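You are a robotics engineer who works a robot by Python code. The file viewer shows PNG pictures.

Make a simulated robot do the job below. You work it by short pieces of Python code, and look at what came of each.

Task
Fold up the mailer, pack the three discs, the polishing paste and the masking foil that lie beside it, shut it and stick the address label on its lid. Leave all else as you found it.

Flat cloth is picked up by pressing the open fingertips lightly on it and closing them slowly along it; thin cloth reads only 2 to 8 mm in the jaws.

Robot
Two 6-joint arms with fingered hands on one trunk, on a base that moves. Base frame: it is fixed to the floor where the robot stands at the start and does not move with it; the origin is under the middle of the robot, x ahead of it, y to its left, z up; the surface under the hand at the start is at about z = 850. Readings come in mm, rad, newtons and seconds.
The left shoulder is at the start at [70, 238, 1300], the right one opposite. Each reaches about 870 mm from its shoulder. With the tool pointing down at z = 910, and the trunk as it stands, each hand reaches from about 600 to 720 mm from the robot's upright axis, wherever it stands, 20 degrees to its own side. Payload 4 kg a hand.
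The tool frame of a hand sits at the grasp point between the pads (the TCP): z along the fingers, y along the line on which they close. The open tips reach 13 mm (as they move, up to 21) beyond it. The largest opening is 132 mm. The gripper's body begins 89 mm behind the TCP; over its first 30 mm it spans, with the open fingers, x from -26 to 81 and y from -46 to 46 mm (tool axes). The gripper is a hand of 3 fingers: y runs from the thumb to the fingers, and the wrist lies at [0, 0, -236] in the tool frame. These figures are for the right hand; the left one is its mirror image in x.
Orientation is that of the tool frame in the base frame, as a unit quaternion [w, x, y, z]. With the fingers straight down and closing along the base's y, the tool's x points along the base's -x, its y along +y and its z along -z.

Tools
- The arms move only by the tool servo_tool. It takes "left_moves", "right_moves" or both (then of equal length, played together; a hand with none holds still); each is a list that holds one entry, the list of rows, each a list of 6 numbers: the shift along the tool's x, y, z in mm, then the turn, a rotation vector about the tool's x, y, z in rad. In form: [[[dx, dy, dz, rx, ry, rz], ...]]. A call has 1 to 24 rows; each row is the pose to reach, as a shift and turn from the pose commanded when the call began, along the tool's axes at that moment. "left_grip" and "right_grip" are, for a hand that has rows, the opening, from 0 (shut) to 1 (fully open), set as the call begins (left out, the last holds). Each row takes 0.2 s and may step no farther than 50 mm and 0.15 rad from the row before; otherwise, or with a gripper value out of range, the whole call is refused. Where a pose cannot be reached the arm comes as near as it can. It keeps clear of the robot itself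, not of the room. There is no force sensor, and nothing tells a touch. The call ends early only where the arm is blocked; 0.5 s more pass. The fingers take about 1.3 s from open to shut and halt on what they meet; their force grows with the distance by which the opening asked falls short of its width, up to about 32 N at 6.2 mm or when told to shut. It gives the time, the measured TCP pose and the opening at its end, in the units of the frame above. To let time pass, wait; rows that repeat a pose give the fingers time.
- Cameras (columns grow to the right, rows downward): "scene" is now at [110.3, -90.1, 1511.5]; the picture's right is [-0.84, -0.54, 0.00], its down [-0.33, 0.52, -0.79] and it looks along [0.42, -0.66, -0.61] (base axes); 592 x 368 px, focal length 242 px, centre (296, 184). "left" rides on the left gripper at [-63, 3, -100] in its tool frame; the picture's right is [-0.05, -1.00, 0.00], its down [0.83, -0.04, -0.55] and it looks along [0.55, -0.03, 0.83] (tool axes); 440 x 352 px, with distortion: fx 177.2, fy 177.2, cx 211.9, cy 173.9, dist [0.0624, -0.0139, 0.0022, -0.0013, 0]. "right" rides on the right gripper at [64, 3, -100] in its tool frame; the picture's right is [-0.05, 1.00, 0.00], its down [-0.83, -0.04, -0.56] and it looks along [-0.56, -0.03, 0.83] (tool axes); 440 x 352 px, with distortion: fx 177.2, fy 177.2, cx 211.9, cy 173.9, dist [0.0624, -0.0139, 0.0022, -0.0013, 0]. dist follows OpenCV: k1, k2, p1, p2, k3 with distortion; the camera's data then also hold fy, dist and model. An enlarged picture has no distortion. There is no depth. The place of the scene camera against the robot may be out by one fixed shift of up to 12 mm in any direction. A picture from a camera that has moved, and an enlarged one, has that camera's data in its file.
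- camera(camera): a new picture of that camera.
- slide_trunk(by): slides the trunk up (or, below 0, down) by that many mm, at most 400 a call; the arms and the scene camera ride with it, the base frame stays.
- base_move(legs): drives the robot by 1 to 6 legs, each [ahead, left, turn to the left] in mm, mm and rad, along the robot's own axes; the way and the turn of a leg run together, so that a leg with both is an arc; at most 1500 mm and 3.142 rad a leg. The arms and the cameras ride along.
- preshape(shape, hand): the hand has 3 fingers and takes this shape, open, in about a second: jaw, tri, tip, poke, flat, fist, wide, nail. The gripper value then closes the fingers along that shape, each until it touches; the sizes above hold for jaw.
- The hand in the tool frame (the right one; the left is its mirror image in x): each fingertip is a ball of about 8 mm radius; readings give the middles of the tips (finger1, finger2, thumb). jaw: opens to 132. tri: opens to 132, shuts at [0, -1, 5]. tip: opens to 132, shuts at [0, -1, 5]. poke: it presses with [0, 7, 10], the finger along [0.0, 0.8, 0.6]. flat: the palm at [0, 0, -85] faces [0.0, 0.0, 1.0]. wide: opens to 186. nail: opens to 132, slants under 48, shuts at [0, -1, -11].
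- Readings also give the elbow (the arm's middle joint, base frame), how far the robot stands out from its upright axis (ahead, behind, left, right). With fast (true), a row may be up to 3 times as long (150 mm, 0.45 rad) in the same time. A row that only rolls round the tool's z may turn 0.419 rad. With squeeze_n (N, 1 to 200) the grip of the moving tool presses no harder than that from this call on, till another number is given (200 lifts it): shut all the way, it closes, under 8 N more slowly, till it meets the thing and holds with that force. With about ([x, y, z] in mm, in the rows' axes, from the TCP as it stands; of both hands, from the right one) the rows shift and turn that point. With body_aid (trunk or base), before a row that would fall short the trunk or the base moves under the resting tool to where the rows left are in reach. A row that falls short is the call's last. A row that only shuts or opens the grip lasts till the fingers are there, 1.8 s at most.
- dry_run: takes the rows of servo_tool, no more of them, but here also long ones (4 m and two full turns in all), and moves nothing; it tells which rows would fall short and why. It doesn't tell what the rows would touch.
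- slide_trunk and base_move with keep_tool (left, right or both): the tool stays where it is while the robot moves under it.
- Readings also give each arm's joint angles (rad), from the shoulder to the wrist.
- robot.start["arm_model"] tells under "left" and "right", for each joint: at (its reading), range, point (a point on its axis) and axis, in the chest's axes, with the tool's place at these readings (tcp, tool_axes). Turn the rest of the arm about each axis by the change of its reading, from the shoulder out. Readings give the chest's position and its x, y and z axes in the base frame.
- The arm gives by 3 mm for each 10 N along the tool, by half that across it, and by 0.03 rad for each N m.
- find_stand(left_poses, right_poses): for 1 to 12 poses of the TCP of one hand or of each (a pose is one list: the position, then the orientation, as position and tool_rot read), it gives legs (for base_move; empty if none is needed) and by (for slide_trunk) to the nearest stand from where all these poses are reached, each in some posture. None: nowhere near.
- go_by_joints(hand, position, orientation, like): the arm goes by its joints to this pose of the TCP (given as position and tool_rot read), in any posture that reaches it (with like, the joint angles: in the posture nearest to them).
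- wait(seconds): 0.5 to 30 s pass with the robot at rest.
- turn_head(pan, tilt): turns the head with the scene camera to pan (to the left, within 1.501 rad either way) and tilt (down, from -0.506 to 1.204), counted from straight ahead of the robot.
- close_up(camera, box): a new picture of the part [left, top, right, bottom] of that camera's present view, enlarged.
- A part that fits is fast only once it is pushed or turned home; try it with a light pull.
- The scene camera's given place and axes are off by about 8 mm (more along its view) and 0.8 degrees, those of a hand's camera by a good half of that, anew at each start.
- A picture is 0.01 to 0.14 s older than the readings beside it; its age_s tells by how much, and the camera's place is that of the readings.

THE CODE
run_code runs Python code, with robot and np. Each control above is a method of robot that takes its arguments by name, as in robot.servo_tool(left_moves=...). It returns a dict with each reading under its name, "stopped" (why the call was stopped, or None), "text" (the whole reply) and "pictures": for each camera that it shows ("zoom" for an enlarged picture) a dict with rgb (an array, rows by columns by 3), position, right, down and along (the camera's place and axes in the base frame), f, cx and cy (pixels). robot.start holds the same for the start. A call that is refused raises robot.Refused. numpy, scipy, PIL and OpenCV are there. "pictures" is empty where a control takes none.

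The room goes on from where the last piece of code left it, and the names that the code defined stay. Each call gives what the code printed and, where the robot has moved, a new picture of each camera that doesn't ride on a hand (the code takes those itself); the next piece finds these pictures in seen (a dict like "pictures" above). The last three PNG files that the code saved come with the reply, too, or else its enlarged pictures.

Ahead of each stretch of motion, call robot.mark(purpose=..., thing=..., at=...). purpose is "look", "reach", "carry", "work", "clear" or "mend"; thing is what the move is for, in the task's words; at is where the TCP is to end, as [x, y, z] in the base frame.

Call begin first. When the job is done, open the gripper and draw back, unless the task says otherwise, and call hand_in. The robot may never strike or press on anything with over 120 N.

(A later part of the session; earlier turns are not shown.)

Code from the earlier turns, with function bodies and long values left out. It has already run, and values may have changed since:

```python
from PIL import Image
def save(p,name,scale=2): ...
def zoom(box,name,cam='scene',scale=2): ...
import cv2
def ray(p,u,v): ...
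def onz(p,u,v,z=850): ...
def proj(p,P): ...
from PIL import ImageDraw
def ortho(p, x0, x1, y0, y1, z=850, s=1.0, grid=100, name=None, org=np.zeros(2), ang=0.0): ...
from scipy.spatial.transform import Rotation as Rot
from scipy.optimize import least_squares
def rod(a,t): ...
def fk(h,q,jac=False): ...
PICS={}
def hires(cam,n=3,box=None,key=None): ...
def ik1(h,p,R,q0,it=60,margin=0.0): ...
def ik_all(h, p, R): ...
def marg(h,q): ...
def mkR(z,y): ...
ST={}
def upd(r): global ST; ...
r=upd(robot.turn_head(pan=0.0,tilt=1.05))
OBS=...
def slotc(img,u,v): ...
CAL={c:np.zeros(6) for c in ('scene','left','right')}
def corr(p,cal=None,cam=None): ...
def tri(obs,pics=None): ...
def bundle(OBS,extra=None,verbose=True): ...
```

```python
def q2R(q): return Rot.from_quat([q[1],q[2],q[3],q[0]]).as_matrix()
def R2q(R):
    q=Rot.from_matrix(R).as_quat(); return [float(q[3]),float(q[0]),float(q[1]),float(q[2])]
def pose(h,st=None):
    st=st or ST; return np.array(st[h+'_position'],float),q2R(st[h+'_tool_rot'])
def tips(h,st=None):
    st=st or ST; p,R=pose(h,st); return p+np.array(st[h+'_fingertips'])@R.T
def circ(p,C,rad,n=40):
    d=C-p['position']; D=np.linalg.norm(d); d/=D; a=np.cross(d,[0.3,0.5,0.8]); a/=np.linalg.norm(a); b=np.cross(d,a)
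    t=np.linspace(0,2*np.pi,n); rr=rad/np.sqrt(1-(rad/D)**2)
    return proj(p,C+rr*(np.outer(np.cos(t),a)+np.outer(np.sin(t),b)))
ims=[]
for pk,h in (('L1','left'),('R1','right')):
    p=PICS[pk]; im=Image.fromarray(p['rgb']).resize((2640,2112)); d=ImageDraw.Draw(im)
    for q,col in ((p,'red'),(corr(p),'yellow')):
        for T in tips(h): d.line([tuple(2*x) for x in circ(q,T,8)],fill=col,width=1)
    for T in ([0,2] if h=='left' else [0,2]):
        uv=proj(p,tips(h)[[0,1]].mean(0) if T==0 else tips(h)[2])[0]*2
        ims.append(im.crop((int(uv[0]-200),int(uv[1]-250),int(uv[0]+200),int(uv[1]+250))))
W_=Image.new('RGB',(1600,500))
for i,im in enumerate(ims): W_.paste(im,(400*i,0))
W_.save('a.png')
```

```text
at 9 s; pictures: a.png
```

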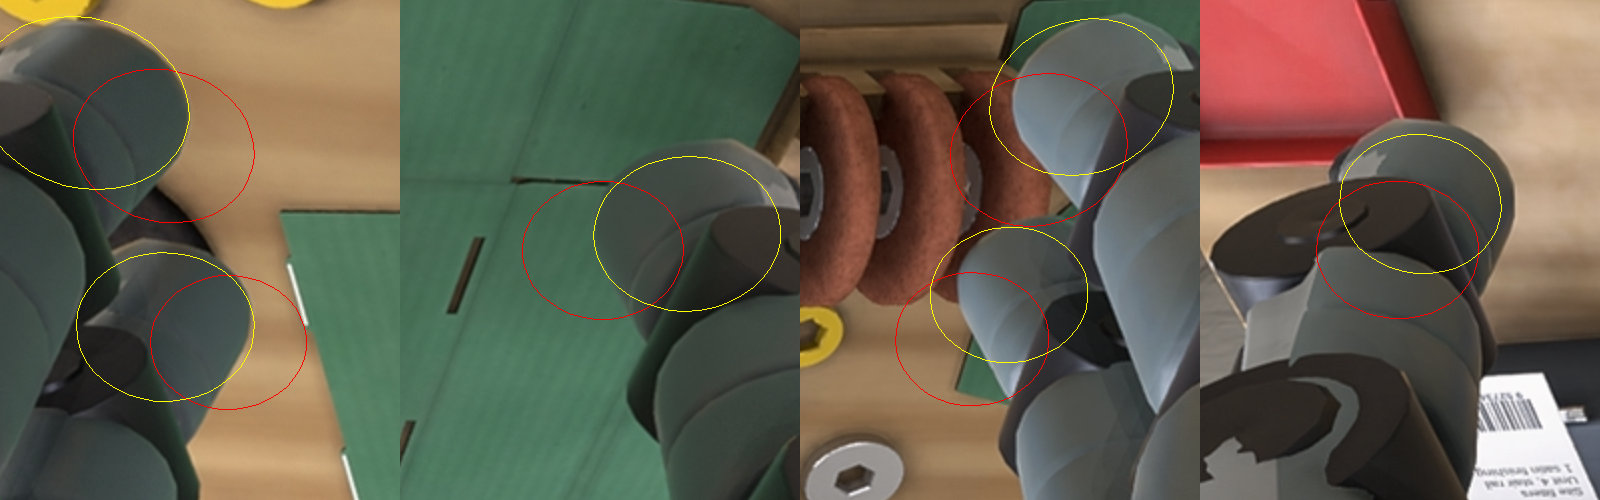

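```python
SIL=[]
def addsil(pk,h,T,crop,pts):
    p=PICS[pk]; tp=tips(h,p['state'])
    uv=proj(p,tp[[0,1]].mean(0) if crop==0 else tp[2])[0]*2
    o=np.array([int(uv[0]-200),int(uv[1]-250)])
    pr,Rr=pose(h,p['state']); sg=-1 if h=='left' else 1
    C=pr+Rr@np.array([[12.4*sg,74.2,4.7],[-12.4*sg,74.2,4.7],[0,-74.9,4.0]][T])
    for q in pts: SIL.append((pk,C,(o+np.array(q))/2))
addsil('L1','left',0,0,[(80,22),(130,32),(165,60),(186,100)])
addsil('L1','left',1,0,[(160,240),(200,249),(235,278),(252,315)])
addsil('L1','left',2,2,[(207,235),(222,190),(260,155),(310,140)])
addsil('R1','right',0,0,[(213,105),(222,65),(255,32),(305,13)])
addsil('R1','right',1,0,[(158,285),(170,252),(200,228)])
addsil('R1','right',2,2,[(205,118),(255,130),(295,160),(315,200)])
def extra(cal,P):
    out=[]
    for pk,C,uv in SIL:
        o,d=ray(corr(PICS[pk],cal),*uv); v=C-o; out.append((np.linalg.norm(v-d*(v@d))-8.2)/0.6)
    return np.array(out)
OBS['foil3'].pop('S3')
PT=bundle(OBS,extra); print(extra(CAL,PT)*0.6)
S_=np.array([PT[k] for k in ('sRR','sRF','sLR','sLF')]); C0=S_.mean(0)
dy=(PT['sLR']+PT['sLF']-PT['sRR']-PT['sRF']); ang=np.arctan2(-dy[0],dy[1]); print(C0,np.degrees(ang))
MO=C0[:2].copy(); MA=ang
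ortho(corr(PICS['S3']),-200,440,-340,340,z=C0[2],s=1.8,grid=50,name='o1.png',org=MO,ang=MA)
ortho(corr(PICS['L1']),-200,440,-340,340,z=C0[2],s=1.8,grid=50,name='o2.png',org=MO,ang=MA)
```

```text
rms 0.9211082809913436
scene [ -2.04   6.03 -10.49  -8.08   1.73  -3.99]
left [-0.64  2.27 14.58  4.21 -2.98 -2.58]
right [-4.53  5.34  2.7  -4.24 -3.66 -2.25]
sRR [490.9  25.1 850.6] [1.  0.7 1.2]
sRF [398.3   2.7 850.8] [1.  0.8 1.3]
sLR [430.9 273.4 850.5] [1.2 1.  1.4]
sLF [338.  250.9 850.6] [1.3 1.  1.6]
cRinF [ 402.5 -170.3  850.3] [1.  0.8 1.3]
cRinR [ 563.5 -131.3  854.8] [1.2 0.9 1.8]
cLinF [263.1 405.6 851.2] [1.6 1.3 2. ]
cRdust [763.6  25.2 849.8] [1.1 1.  1.5]
cLidR [608.7  57.1 848.9] [1.  0.7 1.4]
cLidL [550.2 297.3 849.9] [1.2 0.9 1.8]
cBaseRR [535.1  31.  851.1] [1.  0.7 1.2]
cBaseRF [356.8 -12.3 851. ] [1.  0.9 1.4]
cBaseLF [294.6 244.2 851.5] [1.4 1.  1.7]
cBaseLR [472.9 287.1 852.3] [1.2 1.  1.4]
cEarRR [612.  -35.4 852.6] [1.1 1.4 2.3]
yFront [ 560.3 -235.9  854.7] [1.1 0.9 1.5]
flW [ 454.2 -426.9  860.2] [1.1 0.9 1.6]
flG [830.6  -8.3 855.3] [2.  1.3 2.3]
foil1 [ 595.7 -669.7  864.2] [1.8 2.  2.7]
foil2 [ 569.3 -705.6  863.3] [1.8 2.4 3. ]
foil3 [ 491.3 -642.8  860.8] [1.5 2.2 3.5]
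tuckR [776.8 102.5 853.1] [1.4 1.3 2.5]
spin [ 581.6 -513.8 1075.3] [1.  0.8 1.2]
yDisp [ 903.2 -468.5  853.4] [2.6 1.4 2.6]
bolt1 [ 531.9 -482.   864.3] [1.2 1.  1.7]
bolt2 [ 549.7 -564.2  864.3] [1.4 1.3 2. ]
[-1.26 -0.52 -0.22  0.17  0.53  0.42  0.01  0.03 -0.24 -0.35  0.19  0.85  0.03  0.01 -0.26 -0.35 -0.35  0.09  0.37  0.85 -0.1  -0.27  0.42]
[414.5  138.02 850.63] 13.623666397615986
at 9 s; pictures: o1.png, o2.png
```

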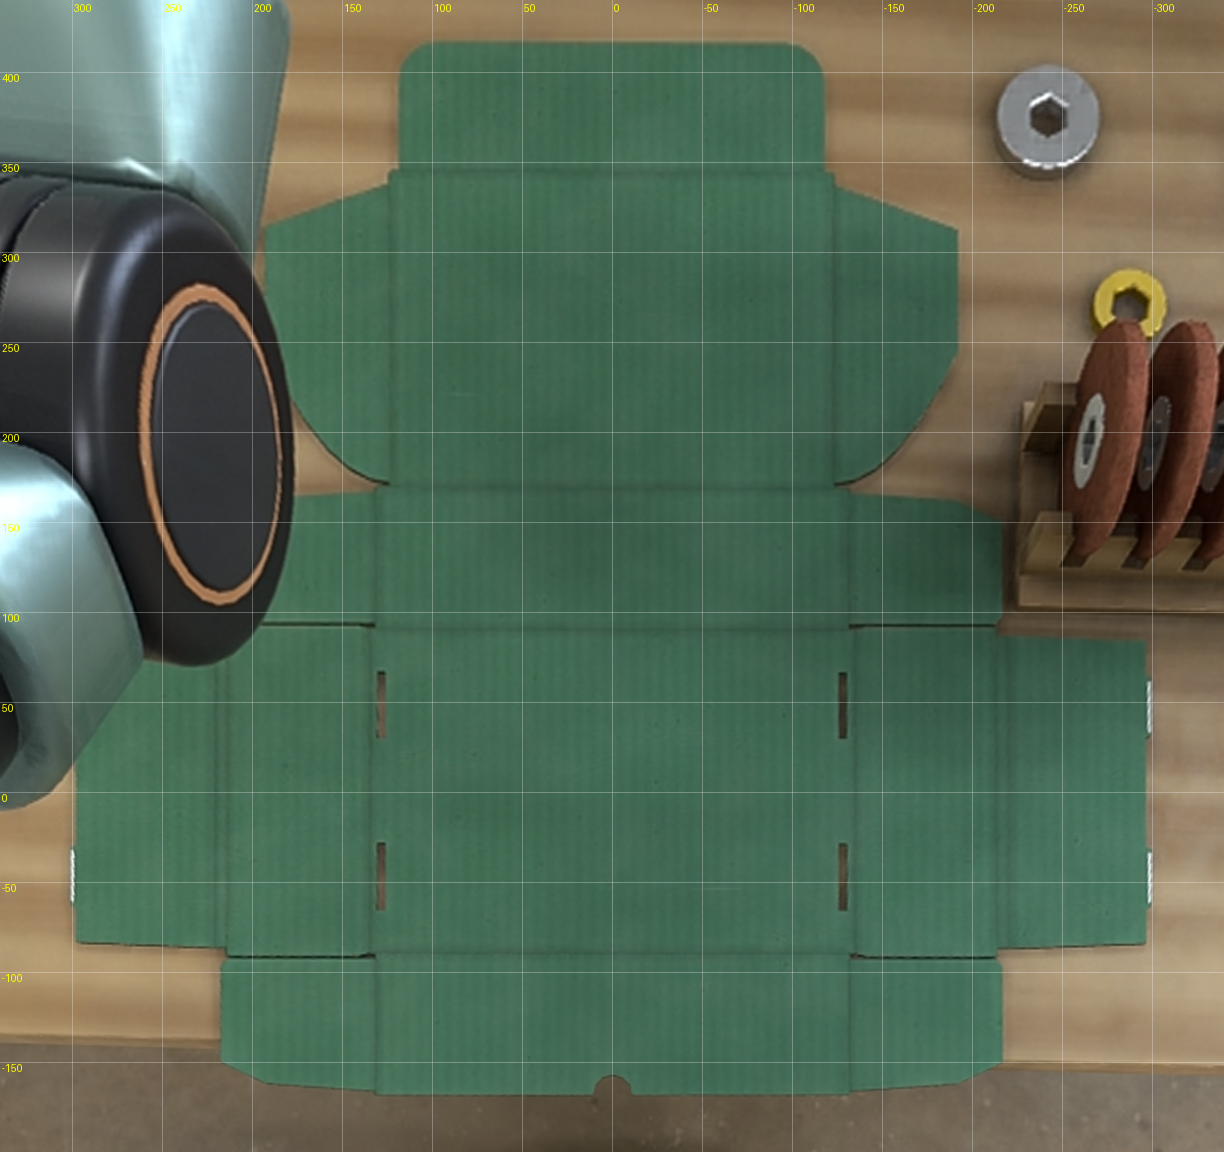

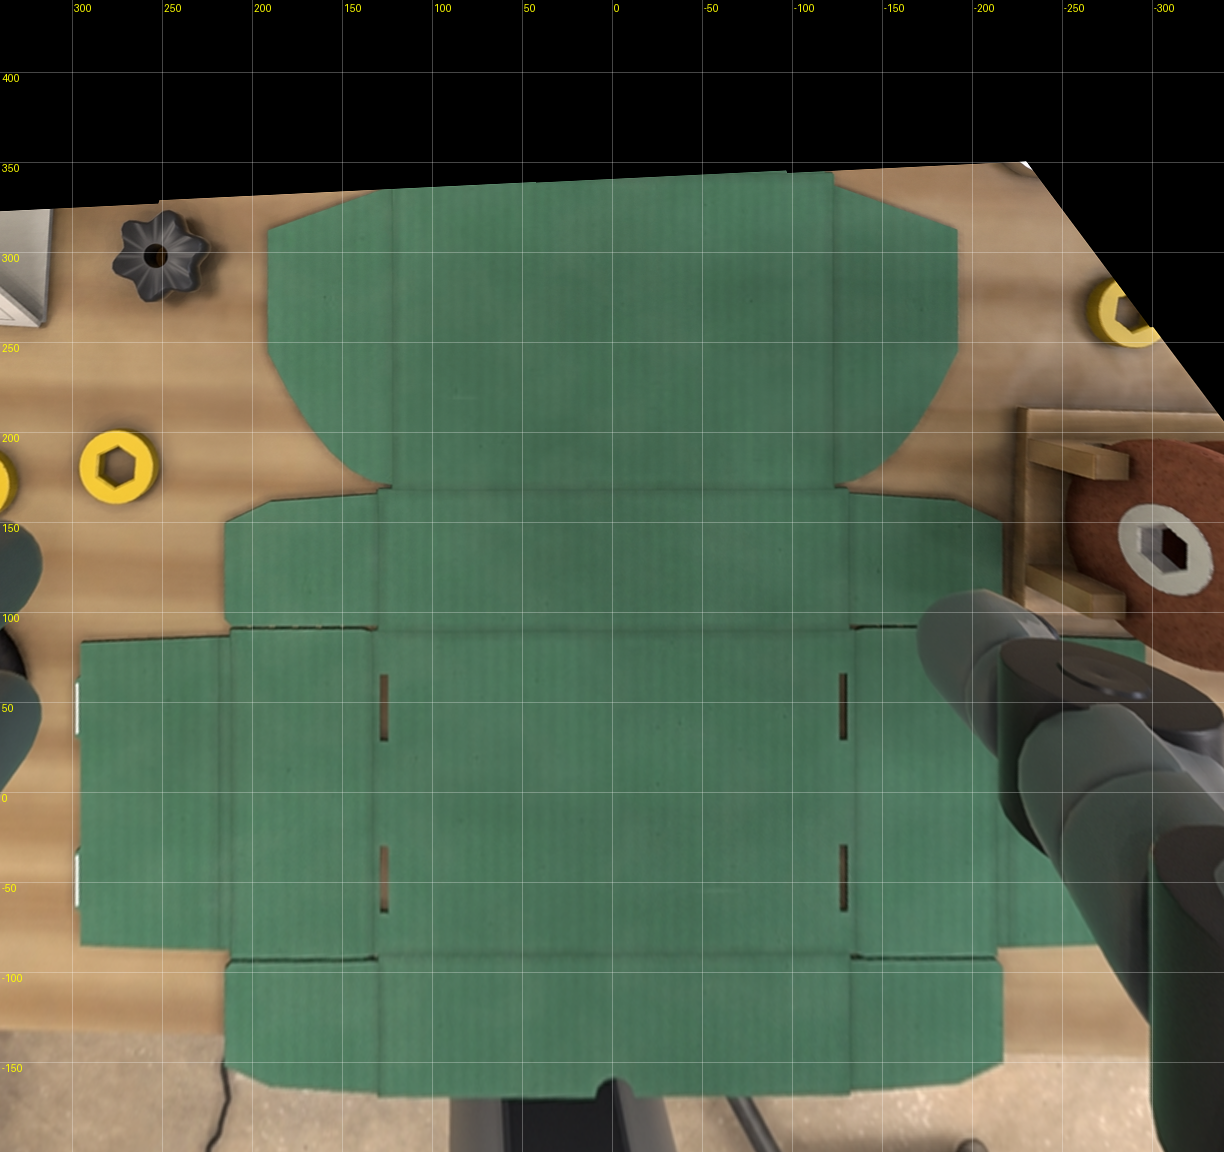

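```python
robot.mark(purpose='reach',thing='mailer',at=[526,-350,1229])
r=upd(robot.preshape(shape='poke',hand='right'))
print(r['right_fingertips'],r['right_width'])
hires('right',2,key='Rpoke'); PICS['Rpoke']['state']=dict(ST)
Image.fromarray(PICS['Rpoke']['rgb']).save('a.png')
zz=zoom([480,70,592,160],'z1.png')
```

```text
[[12.2, 16.1, -17.3], [-11.8, 15.9, -18.6], [0.0, 26.0, -14.0]] 0.0
at 10 s; pictures: scene, a.png, z1.png
```

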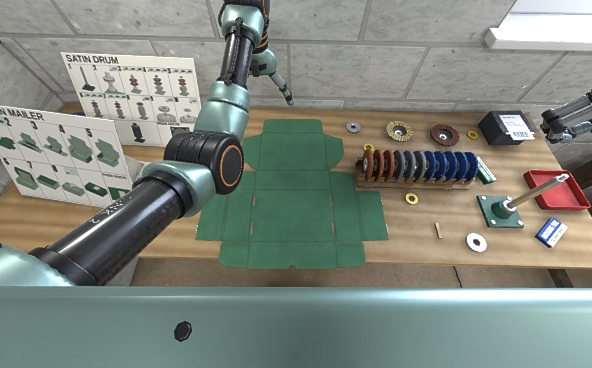

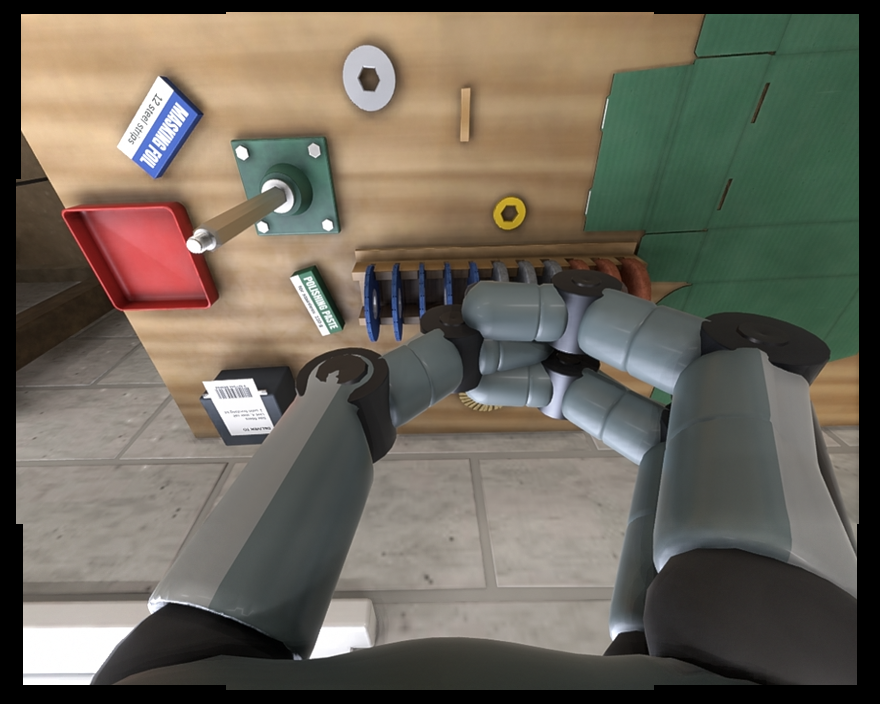

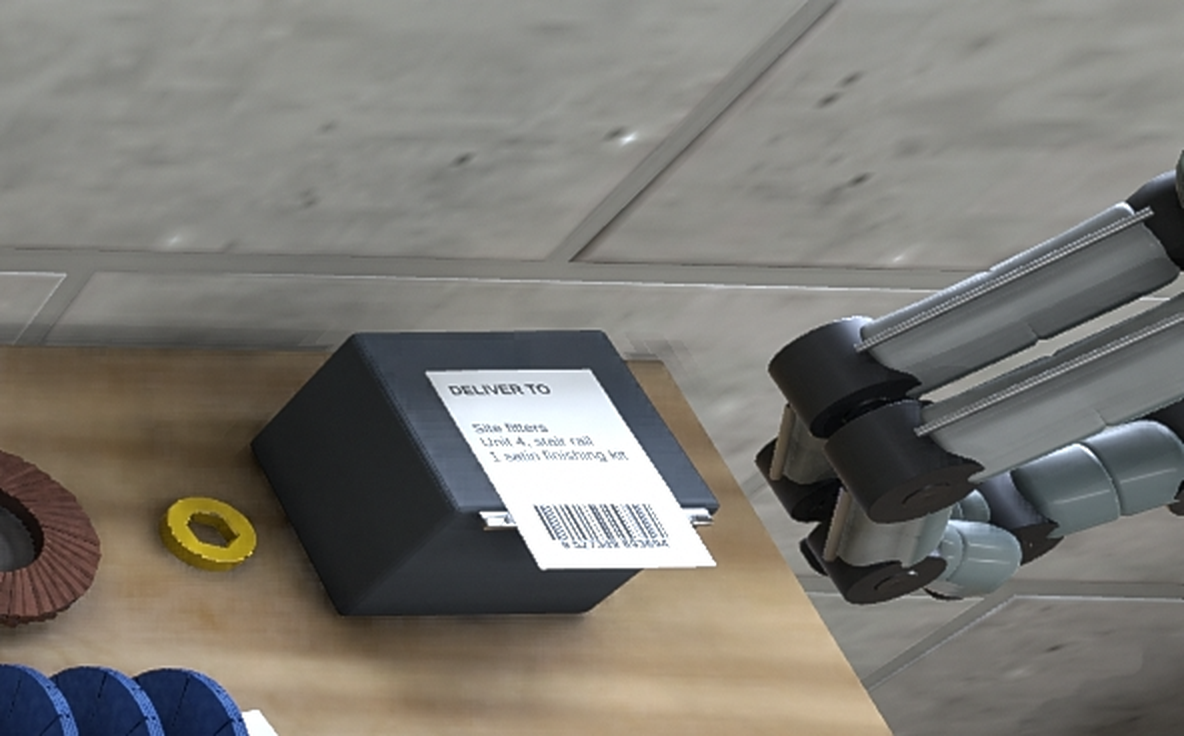

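```python
robot.mark(purpose='reach',thing='mailer',at=[526,-350,1229])
r=upd(robot.preshape(shape='nail',hand='right'))
print(r['right_fingertips'],r['right_width'])
hires('right',2,key='Rnail'); PICS['Rnail']['state']=dict(ST)
Image.fromarray(PICS['Rnail']['rgb']).save('a.png')
```

```text
[[11.7, 69.0, 6.1], [-12.2, 68.7, 5.6], [0.0, -70.4, 6.4]] 123.9
at 11 s; pictures: scene, a.png
```

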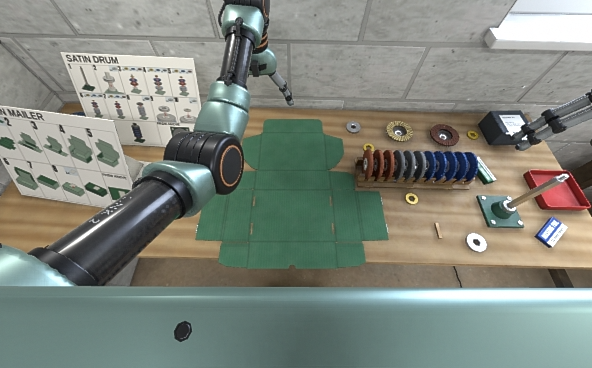

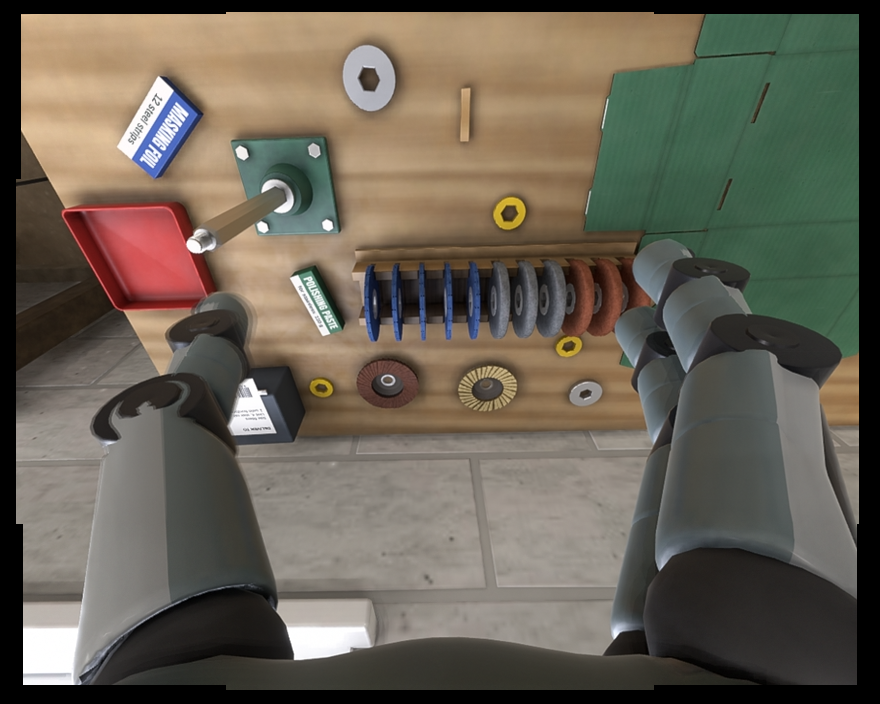

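```python
from scipy.spatial.transform import Slerp
ZT=849.3
def Rz(a): return rod(np.array([0,0,1.]),a)
def Ry(a): return rod(np.array([0,1.,0]),a)
def Rx(a): return rod(np.array([1.,0,0]),a)
D2R=np.pi/180
def W(*P):
    P=np.array(P[0] if len(P)==1 else P,float); return P@Rz(MA).T+np.r_[MO,ZT]
def Mi(P): return (np.array(P,float)-np.r_[MO,ZT])@Rz(MA)
def WP(p,R): return W(p),Rz(MA)@R
def MP(p,R): return Mi(p),Rz(MA).T@R
def chest(st=None):
    st=st or ST; A=np.array(st['chest axes']).T; U,_,Vt=np.linalg.svd(A); return np.array(st['chest position']),U@Vt
def toch(p,R,st=None):
    c,A=chest(st); return A.T@(p-c),A.T@R
def solve(h,p,R,st=None):
    return sorted([(round(marg(h,q),2),q) for q in ik_all(h,*toch(p,R,st))],key=lambda t:-t[0])
CMD={}
def sync(*hs):
    for h in hs or ('left','right'): CMD[h]=pose(h)
def angd(Ra,Rb): return np.linalg.norm(Rot.from_matrix(Ra.T@Rb).as_rotvec())
def dens(start,wps,step=40,astep=0.13):
    # wps: (p,R) or (p,R,step); straight pieces cut in rows
    out=[]; p0,R0_=start
    for w in wps:
        p1,R1=w[0],w[1]; s=w[2] if len(w)>2 else step
        n=max(1,int(np.ceil(max(np.linalg.norm(p1-p0)/s,angd(R0_,R1)/astep)-1e-9)))
        rv=Rot.from_matrix(R0_.T@R1).as_rotvec()
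        for i in range(1,n+1): out.append((p0+(p1-p0)*i/n,R0_@Rot.from_rotvec(rv*i/n).as_matrix()))
        p0,R0_=p1,R1
    return out
def smooth(start,wps,step=40,astep=0.13,endstep=None):
    # flowing path through via poses (pchip), even rows
    from scipy.interpolate import PchipInterpolator
    P=[start]+[(w[0],w[1]) for w in wps]
    d=[0]+[max(np.linalg.norm(b[0]-a[0])/step,angd(a[1],b[1])/astep,1e-3) for a,b in zip(P[:-1],P[1:])]; t=np.cumsum(d)
    f=PchipInterpolator(t,np.array([a[0] for a in P])); sl=Slerp(t,Rot.from_matrix(np.array([a[1] for a in P])))
    tt=np.linspace(0,t[-1],400); pp=f(tt); RR=sl(tt)
    ds=np.maximum(np.linalg.norm(np.diff(pp,axis=0),axis=1)/step,(RR[:-1].inv()*RR[1:]).magnitude()/astep); s=np.r_[0,np.cumsum(ds)]
    n=max(1,int(np.ceil(s[-1]))); ti=np.interp(np.linspace(0,s[-1],n+1)[1:],s,tt)
    return [(f(x),sl(min(x,t[-1])).as_matrix()) for x in ti]
def track(h,rows,q0=None,st=None,show=True):
    q=np.array(q0 if q0 is not None else (st or ST)[h+'_joint angles'],float); Q=[]; worst=(9,0); emax=0; jump=0
    for i,(p,R) in enumerate(rows):
        qn,e=ik1(h,*toch(p,R,st),q); jump=max(jump,np.abs(qn-q).max()); q=qn; Q.append(q); emax=max(emax,e)
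        if marg(h,q)<worst[0]: worst=(marg(h,q),i)
    if show: print(h,'rows',len(rows),'err %.1f'%emax,'min margin %.2f at %d'%worst,Q[worst[1]].round(2),'max step %.2f'%jump,'end',q.round(2))
    return np.array(Q),emax
def relrows(start,rows):
    p0,R0_=start
    return [[round(float(x),4) for x in np.r_[R0_.T@(p-p0),Rot.from_matrix(R0_.T@R).as_rotvec()]] for p,R in rows]
def go(left=None,right=None,lg=None,rg=None,quiet=False,**kw):
    rows={h:list(r_) for h,r_ in (('left',left),('right',right)) if r_}
    n=max(len(r_) for r_ in rows.values())
    for h in rows: rows[h]+= [rows[h][-1]]*(n-len(rows[h]))
    nch=int(np.ceil(n/24)); cuts=np.linspace(0,n,nch+1).round().astype(int)
    for a,b in zip(cuts[:-1],cuts[1:]):
        args=dict(kw)
        for h in rows: args[h+'_moves']=[relrows(CMD[h],rows[h][a:b])]
        if a==0:
            if lg is not None: args['left_grip']=float(lg)
            if rg is not None: args['right_grip']=float(rg)
        r=upd(robot.servo_tool(**args))
        for h in rows: CMD[h]=rows[h][b-1]
        if r.get('stopped'):
            print(r['text']); break
    global LAST; LAST=r
    if not quiet:
        for h in rows: rep(h)
    return not r.get('stopped')
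def rep(h):
    p,R=pose(h); pc,Rc=CMD[h]
    print(h,'t',ST['t'],'M pos',Mi(p).round(1),'err',((p-pc)@Rz(MA)).round(1),'rot err',(Rot.from_matrix(R@Rc.T).as_rotvec()@Rz(MA)).round(3).tolist(),'w',ST[h+'_width'],'tips',Mi(tips(h)).round(1).tolist())
def hand_R(heading,tilt,fingers_out):
    # heading: way (deg, mailer frame) in which the hand points inward; tilt: lean of the wrist back from that way
    hd=np.array([np.cos(heading*D2R),np.sin(heading*D2R),0]); z=hd*np.sin(tilt*D2R)+np.array([0,0,-np.cos(tilt*D2R)])
    return mkR(z,-hd if fingers_out else hd)
sync()
print(MP(*pose('left'))[0],MP(*pose('right'))[0],Mi(ST['chest position']))
for hd,tl in ((60,30),(70,35),(90,30)):
    print('R',hd,tl,solve('right',*WP([-30,-55,5],hand_R(hd,tl,False)))[:2])
for tl in (10,20,30):
    R=hand_R(-66,tl,True); p=np.array([231,196,8.])-R@np.array([0,28,-8]); print('L',tl,solve('left',*WP(p,R))[:2])
```

```text
[222.6   80.41 267.  ] [  -6.91 -500.17  380.  ] [-412.2   -10.22  550.1 ]
R 60 30 [(np.float64(0.06), array([-0.28, -0.34,  0.  ,  1.82,  0.16, -1.32, -1.21])), (np.float64(-0.12), array([-0.28, -0.34,  0.  ,  1.82, -2.98,  1.32,  1.93]))]
R 70 35 [(np.float64(0.17), array([-0.24, -0.23,  0.  ,  1.77,  0.37, -1.37, -1.35])), (np.float64(0.09), array([-0.24, -0.23,  0.  ,  1.77, -2.77,  1.37,  1.8 ]))]
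R 90 30 [(np.float64(0.17), array([-0.09, -0.24,  0.  ,  1.67,  0.29, -1.59, -1.59])), (np.float64(0.01), array([-0.09, -0.24,  0.  ,  1.67, -2.85,  1.59,  1.55]))]
L 10 []
L 20 []
L 30 [(np.float64(0.39), array([ 0.81,  0.08,  0.  ,  0.42,  0.61, -1.11,  1.7 ])), (np.float64(0.33), array([ 0.81,  0.08,  0.  ,  0.42, -2.53,  1.11, -1.45]))]
at 11 s; pictures: none, as the robot has not moved
```

```python
Rhold_R=hand_R(78,33,False)
pR=np.array([-25,-60,0.])-Rhold_R[:,2]*150
p_,R_=WP(pR,Rhold_R); sol=solve('right',p_,R_); print(pR,sol)
like=[q for m,q in sol if q[5]<0][0]
robot.mark(purpose='reach',thing='mailer base',at=p_.round().tolist())
r=upd(robot.go_by_joints(hand='right',position=p_.tolist(),orientation=R2q(R_),like=like.tolist()))
print(ST['right_joint angles'],ST['t'],ST['chest position'])
robot.mark(purpose='reach',thing='mailer lid',at=W(215,175,55).round().tolist())
upd(robot.preshape(shape='nail',hand='left'))
sync(); CMD['right']=(p_,R_)
RL=hand_R(-55,30,True); pL=np.array([200,195,55.])-RL@np.array([0,28,-8])
rowsL=smooth(CMD['left'],[WP(pL,RL)],step=35); track('left',rowsL)
rowsR=dens(CMD['right'],[WP(np.array([-25,-60,0.])-Rhold_R[:,2]*35,Rhold_R)],step=120/len(rowsL)); track('right',rowsR)
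go(left=rowsL,right=rowsR,lg=42/132,rg=0)
print(ST['left_fingertips'],ST['right_fingertips'])
def shot(cam,key,n=2,box=None,name=None):
    q=hires(cam,n,box=box,key=key); q['state']=dict(ST)
    if name: Image.fromarray(q['rgb']).save(name)
    return q
shot('left','L2',3,name='a.png'); shot('right','R2',2,name='b.png'); shot('scene','S4',4,box=[170,80,420,290],name='c.png');
```

```text
[ -41.99 -139.91  125.8 ] [(np.float64(0.25), array([-0.17,  0.11,  0.  ,  2.13, -2.46,  1.76,  2.  ])), (np.float64(0.25), array([-0.17,  0.11,  0.  ,  2.13,  0.68, -1.76, -1.14])), (np.float64(-0.47), array([-1.19,  3.04,  0.  ,  2.13,  1.97,  0.59, -0.35])), (np.float64(-0.47), array([-1.19,  3.04,  0.  ,  2.13, -1.17, -0.59,  2.79]))]
[-0.171, 0.098, 0.0, 2.15, 0.668, -1.77, -1.131] 18.0 [15.4, 31.4, 1396.4]
left rows 7 err 0.0 min margin 0.07 at 0 [ 0.9  -0.24  0.    1.06 -0.09 -1.94  1.81] max step 0.13 end [ 0.49  0.09  0.    1.13  0.52 -1.34  2.11]
right rows 7 err 0.0 min margin 0.24 at 6 [-0.17 -0.16  0.    1.83  0.41 -1.55 -1.39] max step 0.05 end [-0.17 -0.16  0.    1.83  0.41 -1.55 -1.39]
left t 20.7 M pos [211.4 173.4  64.1] err [-4.8  1.5  2. ] rot err [-0.003, -0.007, 0.003] w 50.0 tips [[203.3, 205.6, 59.1], [183.8, 191.6, 58.8], [223.6, 156.1, 86.9]]
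right t 20.7 M pos [-29.7 -89.7  42.9] err [ -0.7 -11.   13.5] rot err [-0.074, 0.004, -0.013] w 95.4 tips [[-30.6, -37.8, 63.4], [-6.6, -43.2, 64.3], [-39.6, -137.7, 13.9]]
[[-11.9, 29.3, -11.3], [12.1, 29.2, -11.1], [-0.1, -29.8, -9.0]] [[12.1, 54.1, 6.2], [-12.5, 54.4, 5.7], [-0.5, -57.0, 1.8]]
at 23 s; pictures: scene, a.png, b.png, c.png
```

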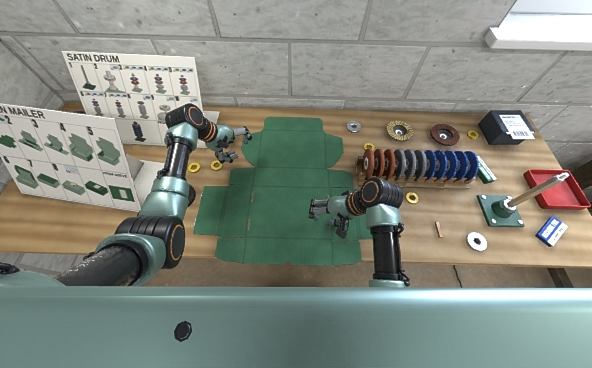

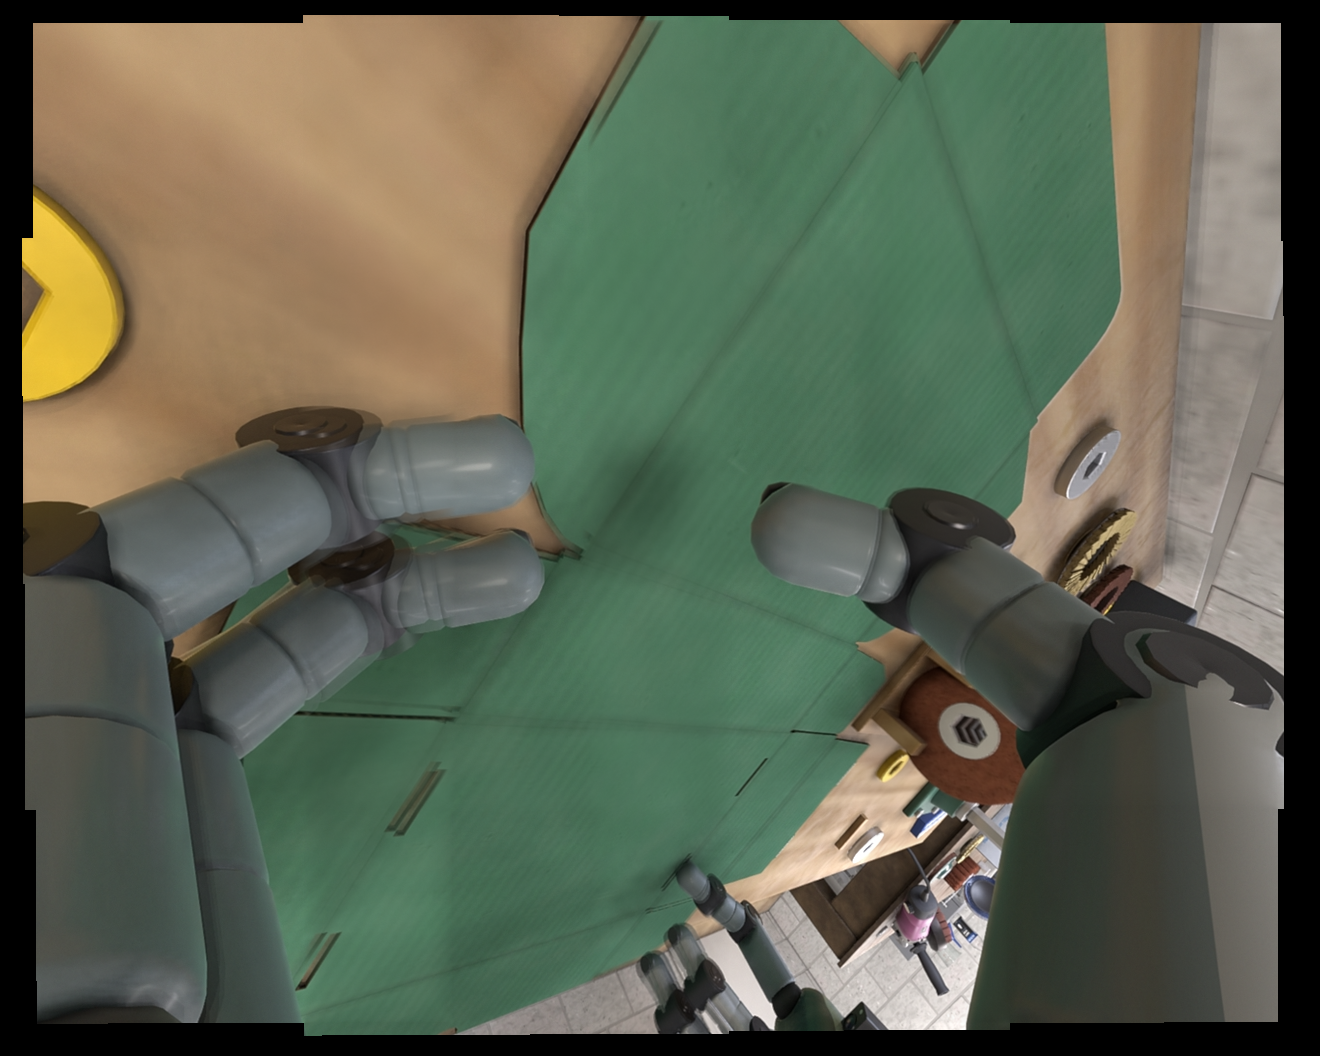

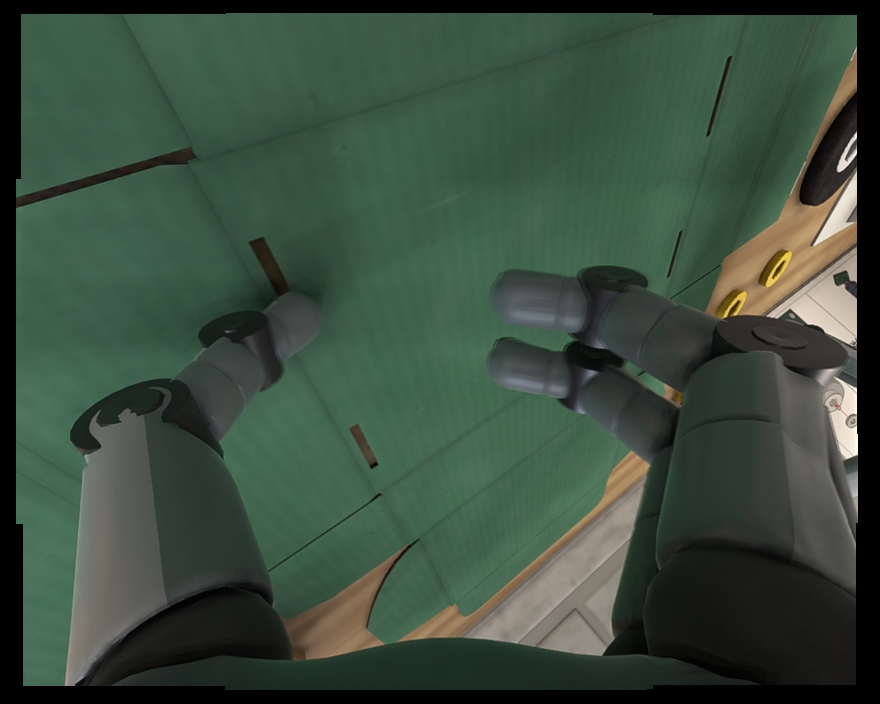

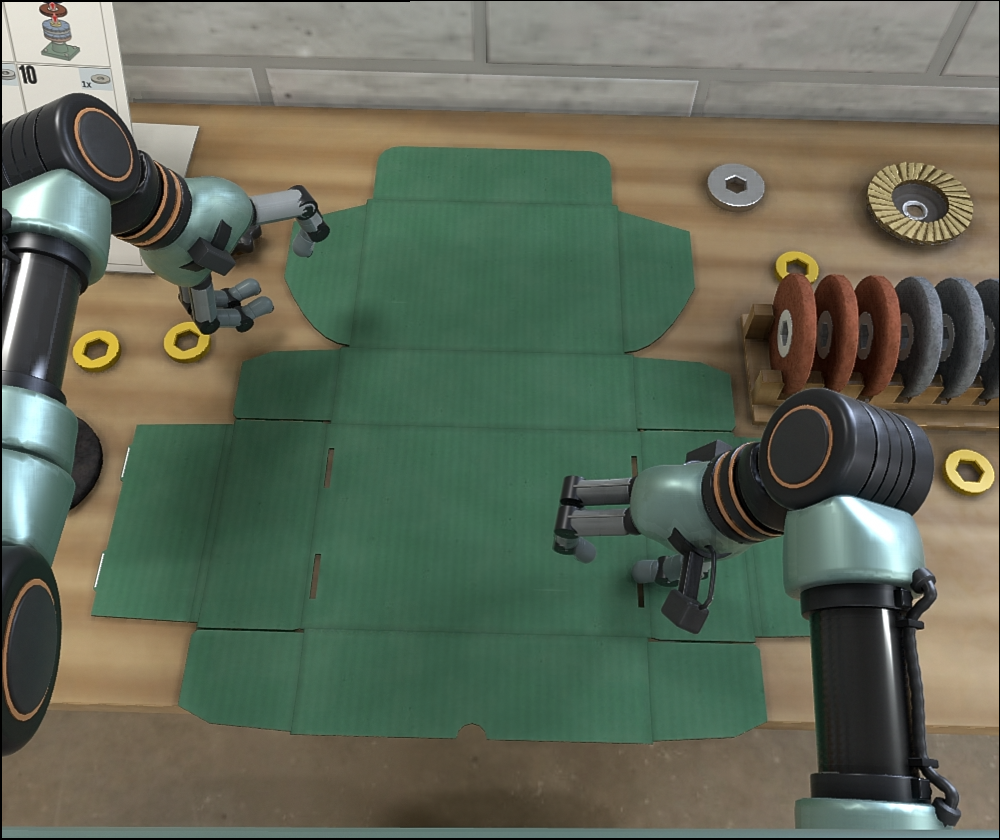

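```python
robot.mark(purpose='mend',thing='mailer base',at=W(-30,-90,70).round().tolist())
p,R=CMD['right']
go(right=dens(CMD['right'],[(p+Rz(MA)@np.array([0,-12,40.]),R)],step=14)+[(p+Rz(MA)@np.array([0,-12,40.]),R)]*4,rg=0)
r=upd(robot.wait(seconds=0.5)); rep('left'); rep('right'); print(ST['left_fingertips'],ST['right_fingertips'],ST['chest position'])
shot('left','L2',3,name='a.png'); shot('right','R2',2,name='b.png'); shot('scene','S4',4,box=[170,80,420,290]);
```

```text
right t 25.4 M pos [-29.5 -89.1  69.8] err [-0.5  1.6  0.4] rot err [-0.0, -0.0, 0.001] w 58.7 tips [[-42.2, -91.6, 81.1], [-19.0, -96.1, 79.8], [-40.4, -139.4, 30.2]]
left t 25.9 M pos [213.4 173.4  60.9] err [-2.8  1.5 -1.2] rot err [-0.0, -0.001, 0.001] w 40.4 tips [[205.4, 205.6, 56.0], [185.8, 191.7, 55.9], [224.7, 156.8, 86.4]]
right t 25.9 M pos [-29.6 -89.1  69.7] err [-0.6  1.6  0.3] rot err [-0.0, -0.0, 0.001] w 59.8 tips [[-41.6, -89.2, 80.7], [-18.7, -94.5, 80.3], [-41.3, -142.6, 29.6]]
[[-11.9, 29.3, -11.3], [12.1, 29.2, -11.1], [0.3, -30.1, -12.1]] [[11.7, 3.8, -10.6], [-11.8, 3.2, -10.6], [0.4, -67.8, 3.8]] [13.5, 32.6, 1396.9]
at 29 s; pictures: scene, a.png, b.png
```

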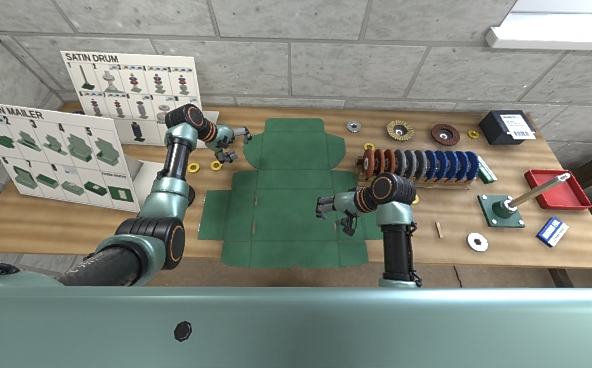

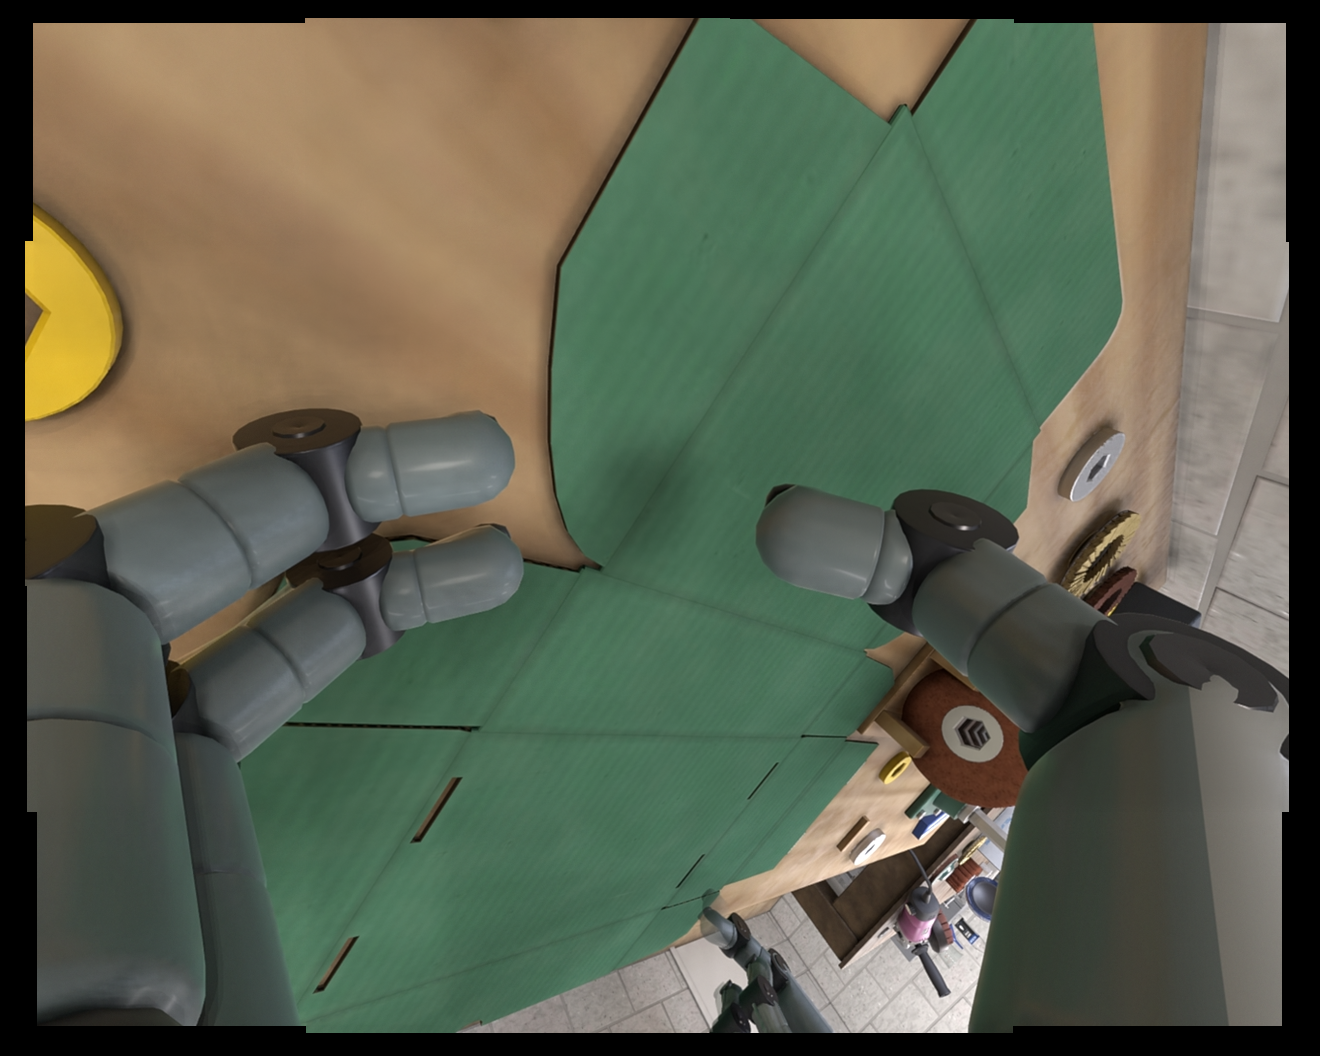

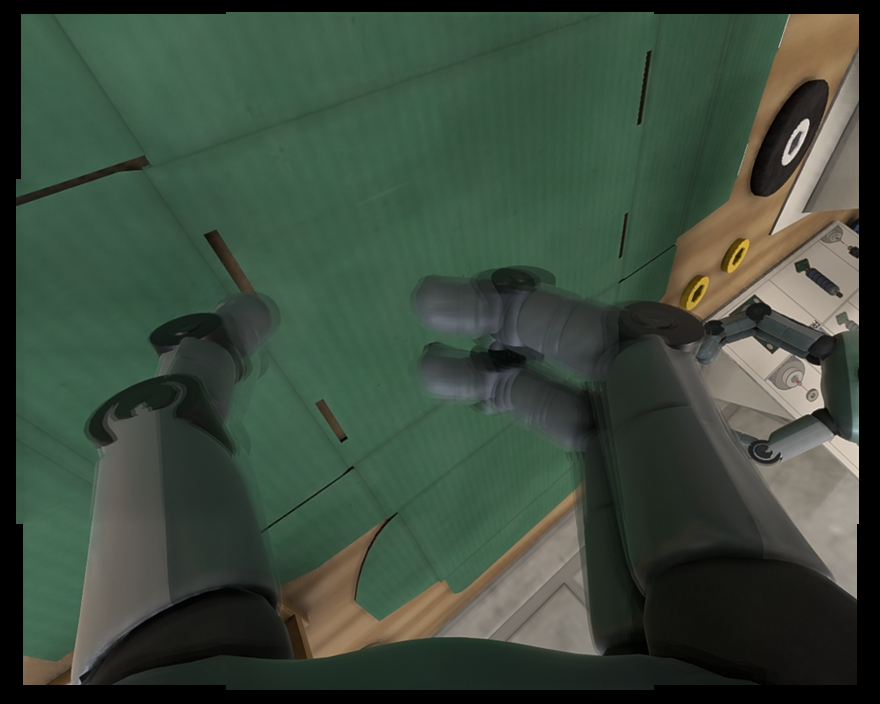

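```python
r=upd(robot.wait(seconds=1.0)); rep('left'); rep('right'); print(ST['left_fingertips'],ST['right_fingertips'],ST['chest position'])
save(robot.camera(camera='right')['pictures']['right'],'a.png',2)
```

```text
left t 31.6 M pos [213.4 173.3  60.7] err [-2.8  1.4 -1.4] rot err [-0.0, -0.001, 0.001] w 40.4 tips [[205.3, 205.5, 55.8], [185.8, 191.6, 55.7], [224.7, 156.7, 86.2]]
right t 31.6 M pos [-29.5 -89.1  69.6] err [-0.5  1.6  0.2] rot err [-0.0, -0.0, 0.001] w 51.6 tips [[-45.0, -103.0, 80.3], [-21.0, -107.8, 81.3], [-34.1, -111.6, 46.3]]
[[-11.9, 29.3, -11.3], [12.1, 29.2, -11.1], [0.3, -30.1, -12.1]] [[12.3, -8.3, -18.2], [-12.2, -7.5, -18.8], [-0.2, -32.0, 7.0]] [13.6, 32.5, 1396.9]
at 32 s; pictures: scene, a.png
```

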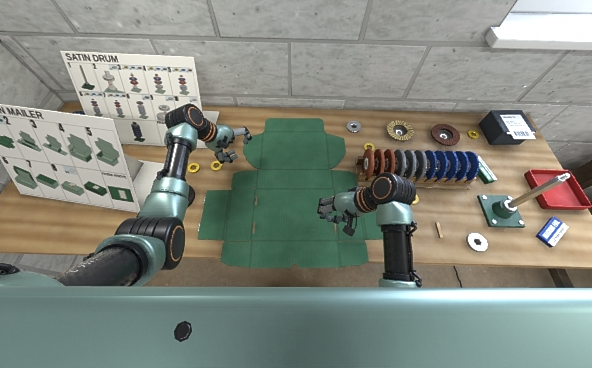

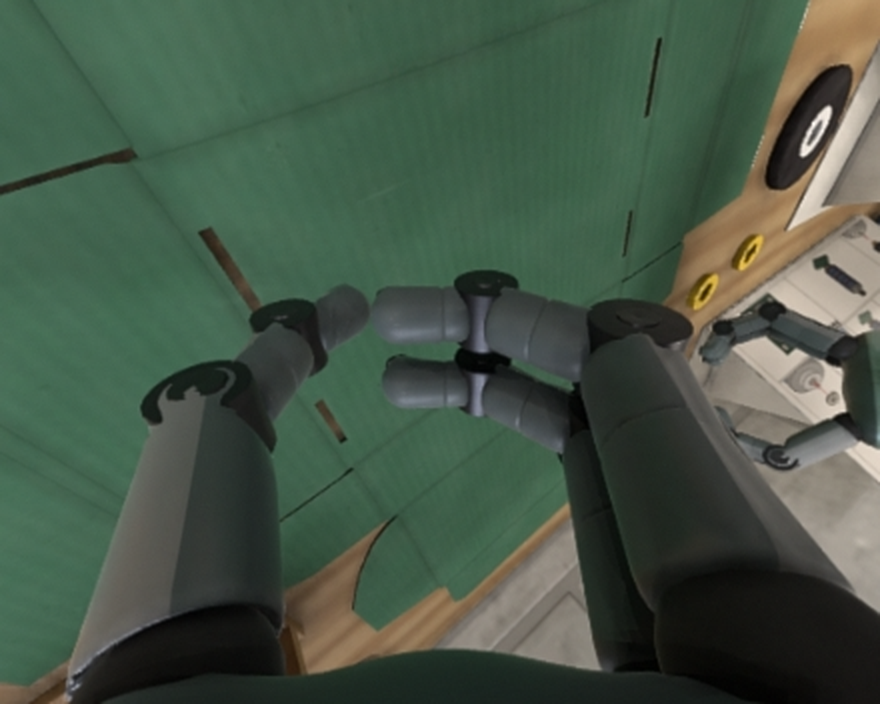

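```python
robot.mark(purpose='mend',thing='mailer base',at=W(-30,-90,70).round().tolist())
r=upd(robot.preshape(shape='jaw',hand='right')); print(ST['right_fingertips'],ST['right_width'])
def intool(p,h,u,v,x):
    o,d=ray(corr(p),u,v); pr,Rr=pose(h,p['state']); o=Rr.T@(o-pr); d=Rr.T@d; return o+d*(x-o[0])/d[0]
p=PICS['L2']
for nm,u,v,x in (('ftip',468,458,-12),('fk2',298,428,-21),('fk1',20,535,-23),('ttip',805,540,0),('tk2',955,516,-9),('tk1',1225,668,-11)):
    print(nm,intool(p,'left',u,v,x))
p=PICS['L1']
for nm,u,v,x in (('fk2',160,413,-21),('fk1',35,535,-23),('tk2',1075,514,-9),('tk1',1150,655,-11)):
    print('open',nm,intool(p,'left',u,v,x))
zl=zoom([140,125,290,215],'z1.png',cam='left',scale=3)
zs=zoom([190,110,289,171],'z2.png',scale=2)
zr=zoom([375,120,440,215],'z3.png',cam='right',scale=2.5)
```

```text
[[11.5, 71.4, 6.4], [-11.8, 66.6, 7.0], [-0.5, -74.5, 4.2]] 124.6
ftip [-12.    30.94  -8.55]
fk2 [-21.    51.61 -18.88]
fk1 [-23.    60.89 -49.51]
ttip [  0.   -29.39 -11.68]
tk2 [ -9.   -51.63 -15.79]
tk1 [-11.   -64.82 -49.53]
open fk2 [-21.    67.07 -20.34]
open fk1 [-23.    53.91 -51.48]
open tk2 [ -9.   -71.67 -14.99]
open tk1 [-11.   -55.88 -48.23]
at 33 s; pictures: scene, z1.png, z2.png, z3.png
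```

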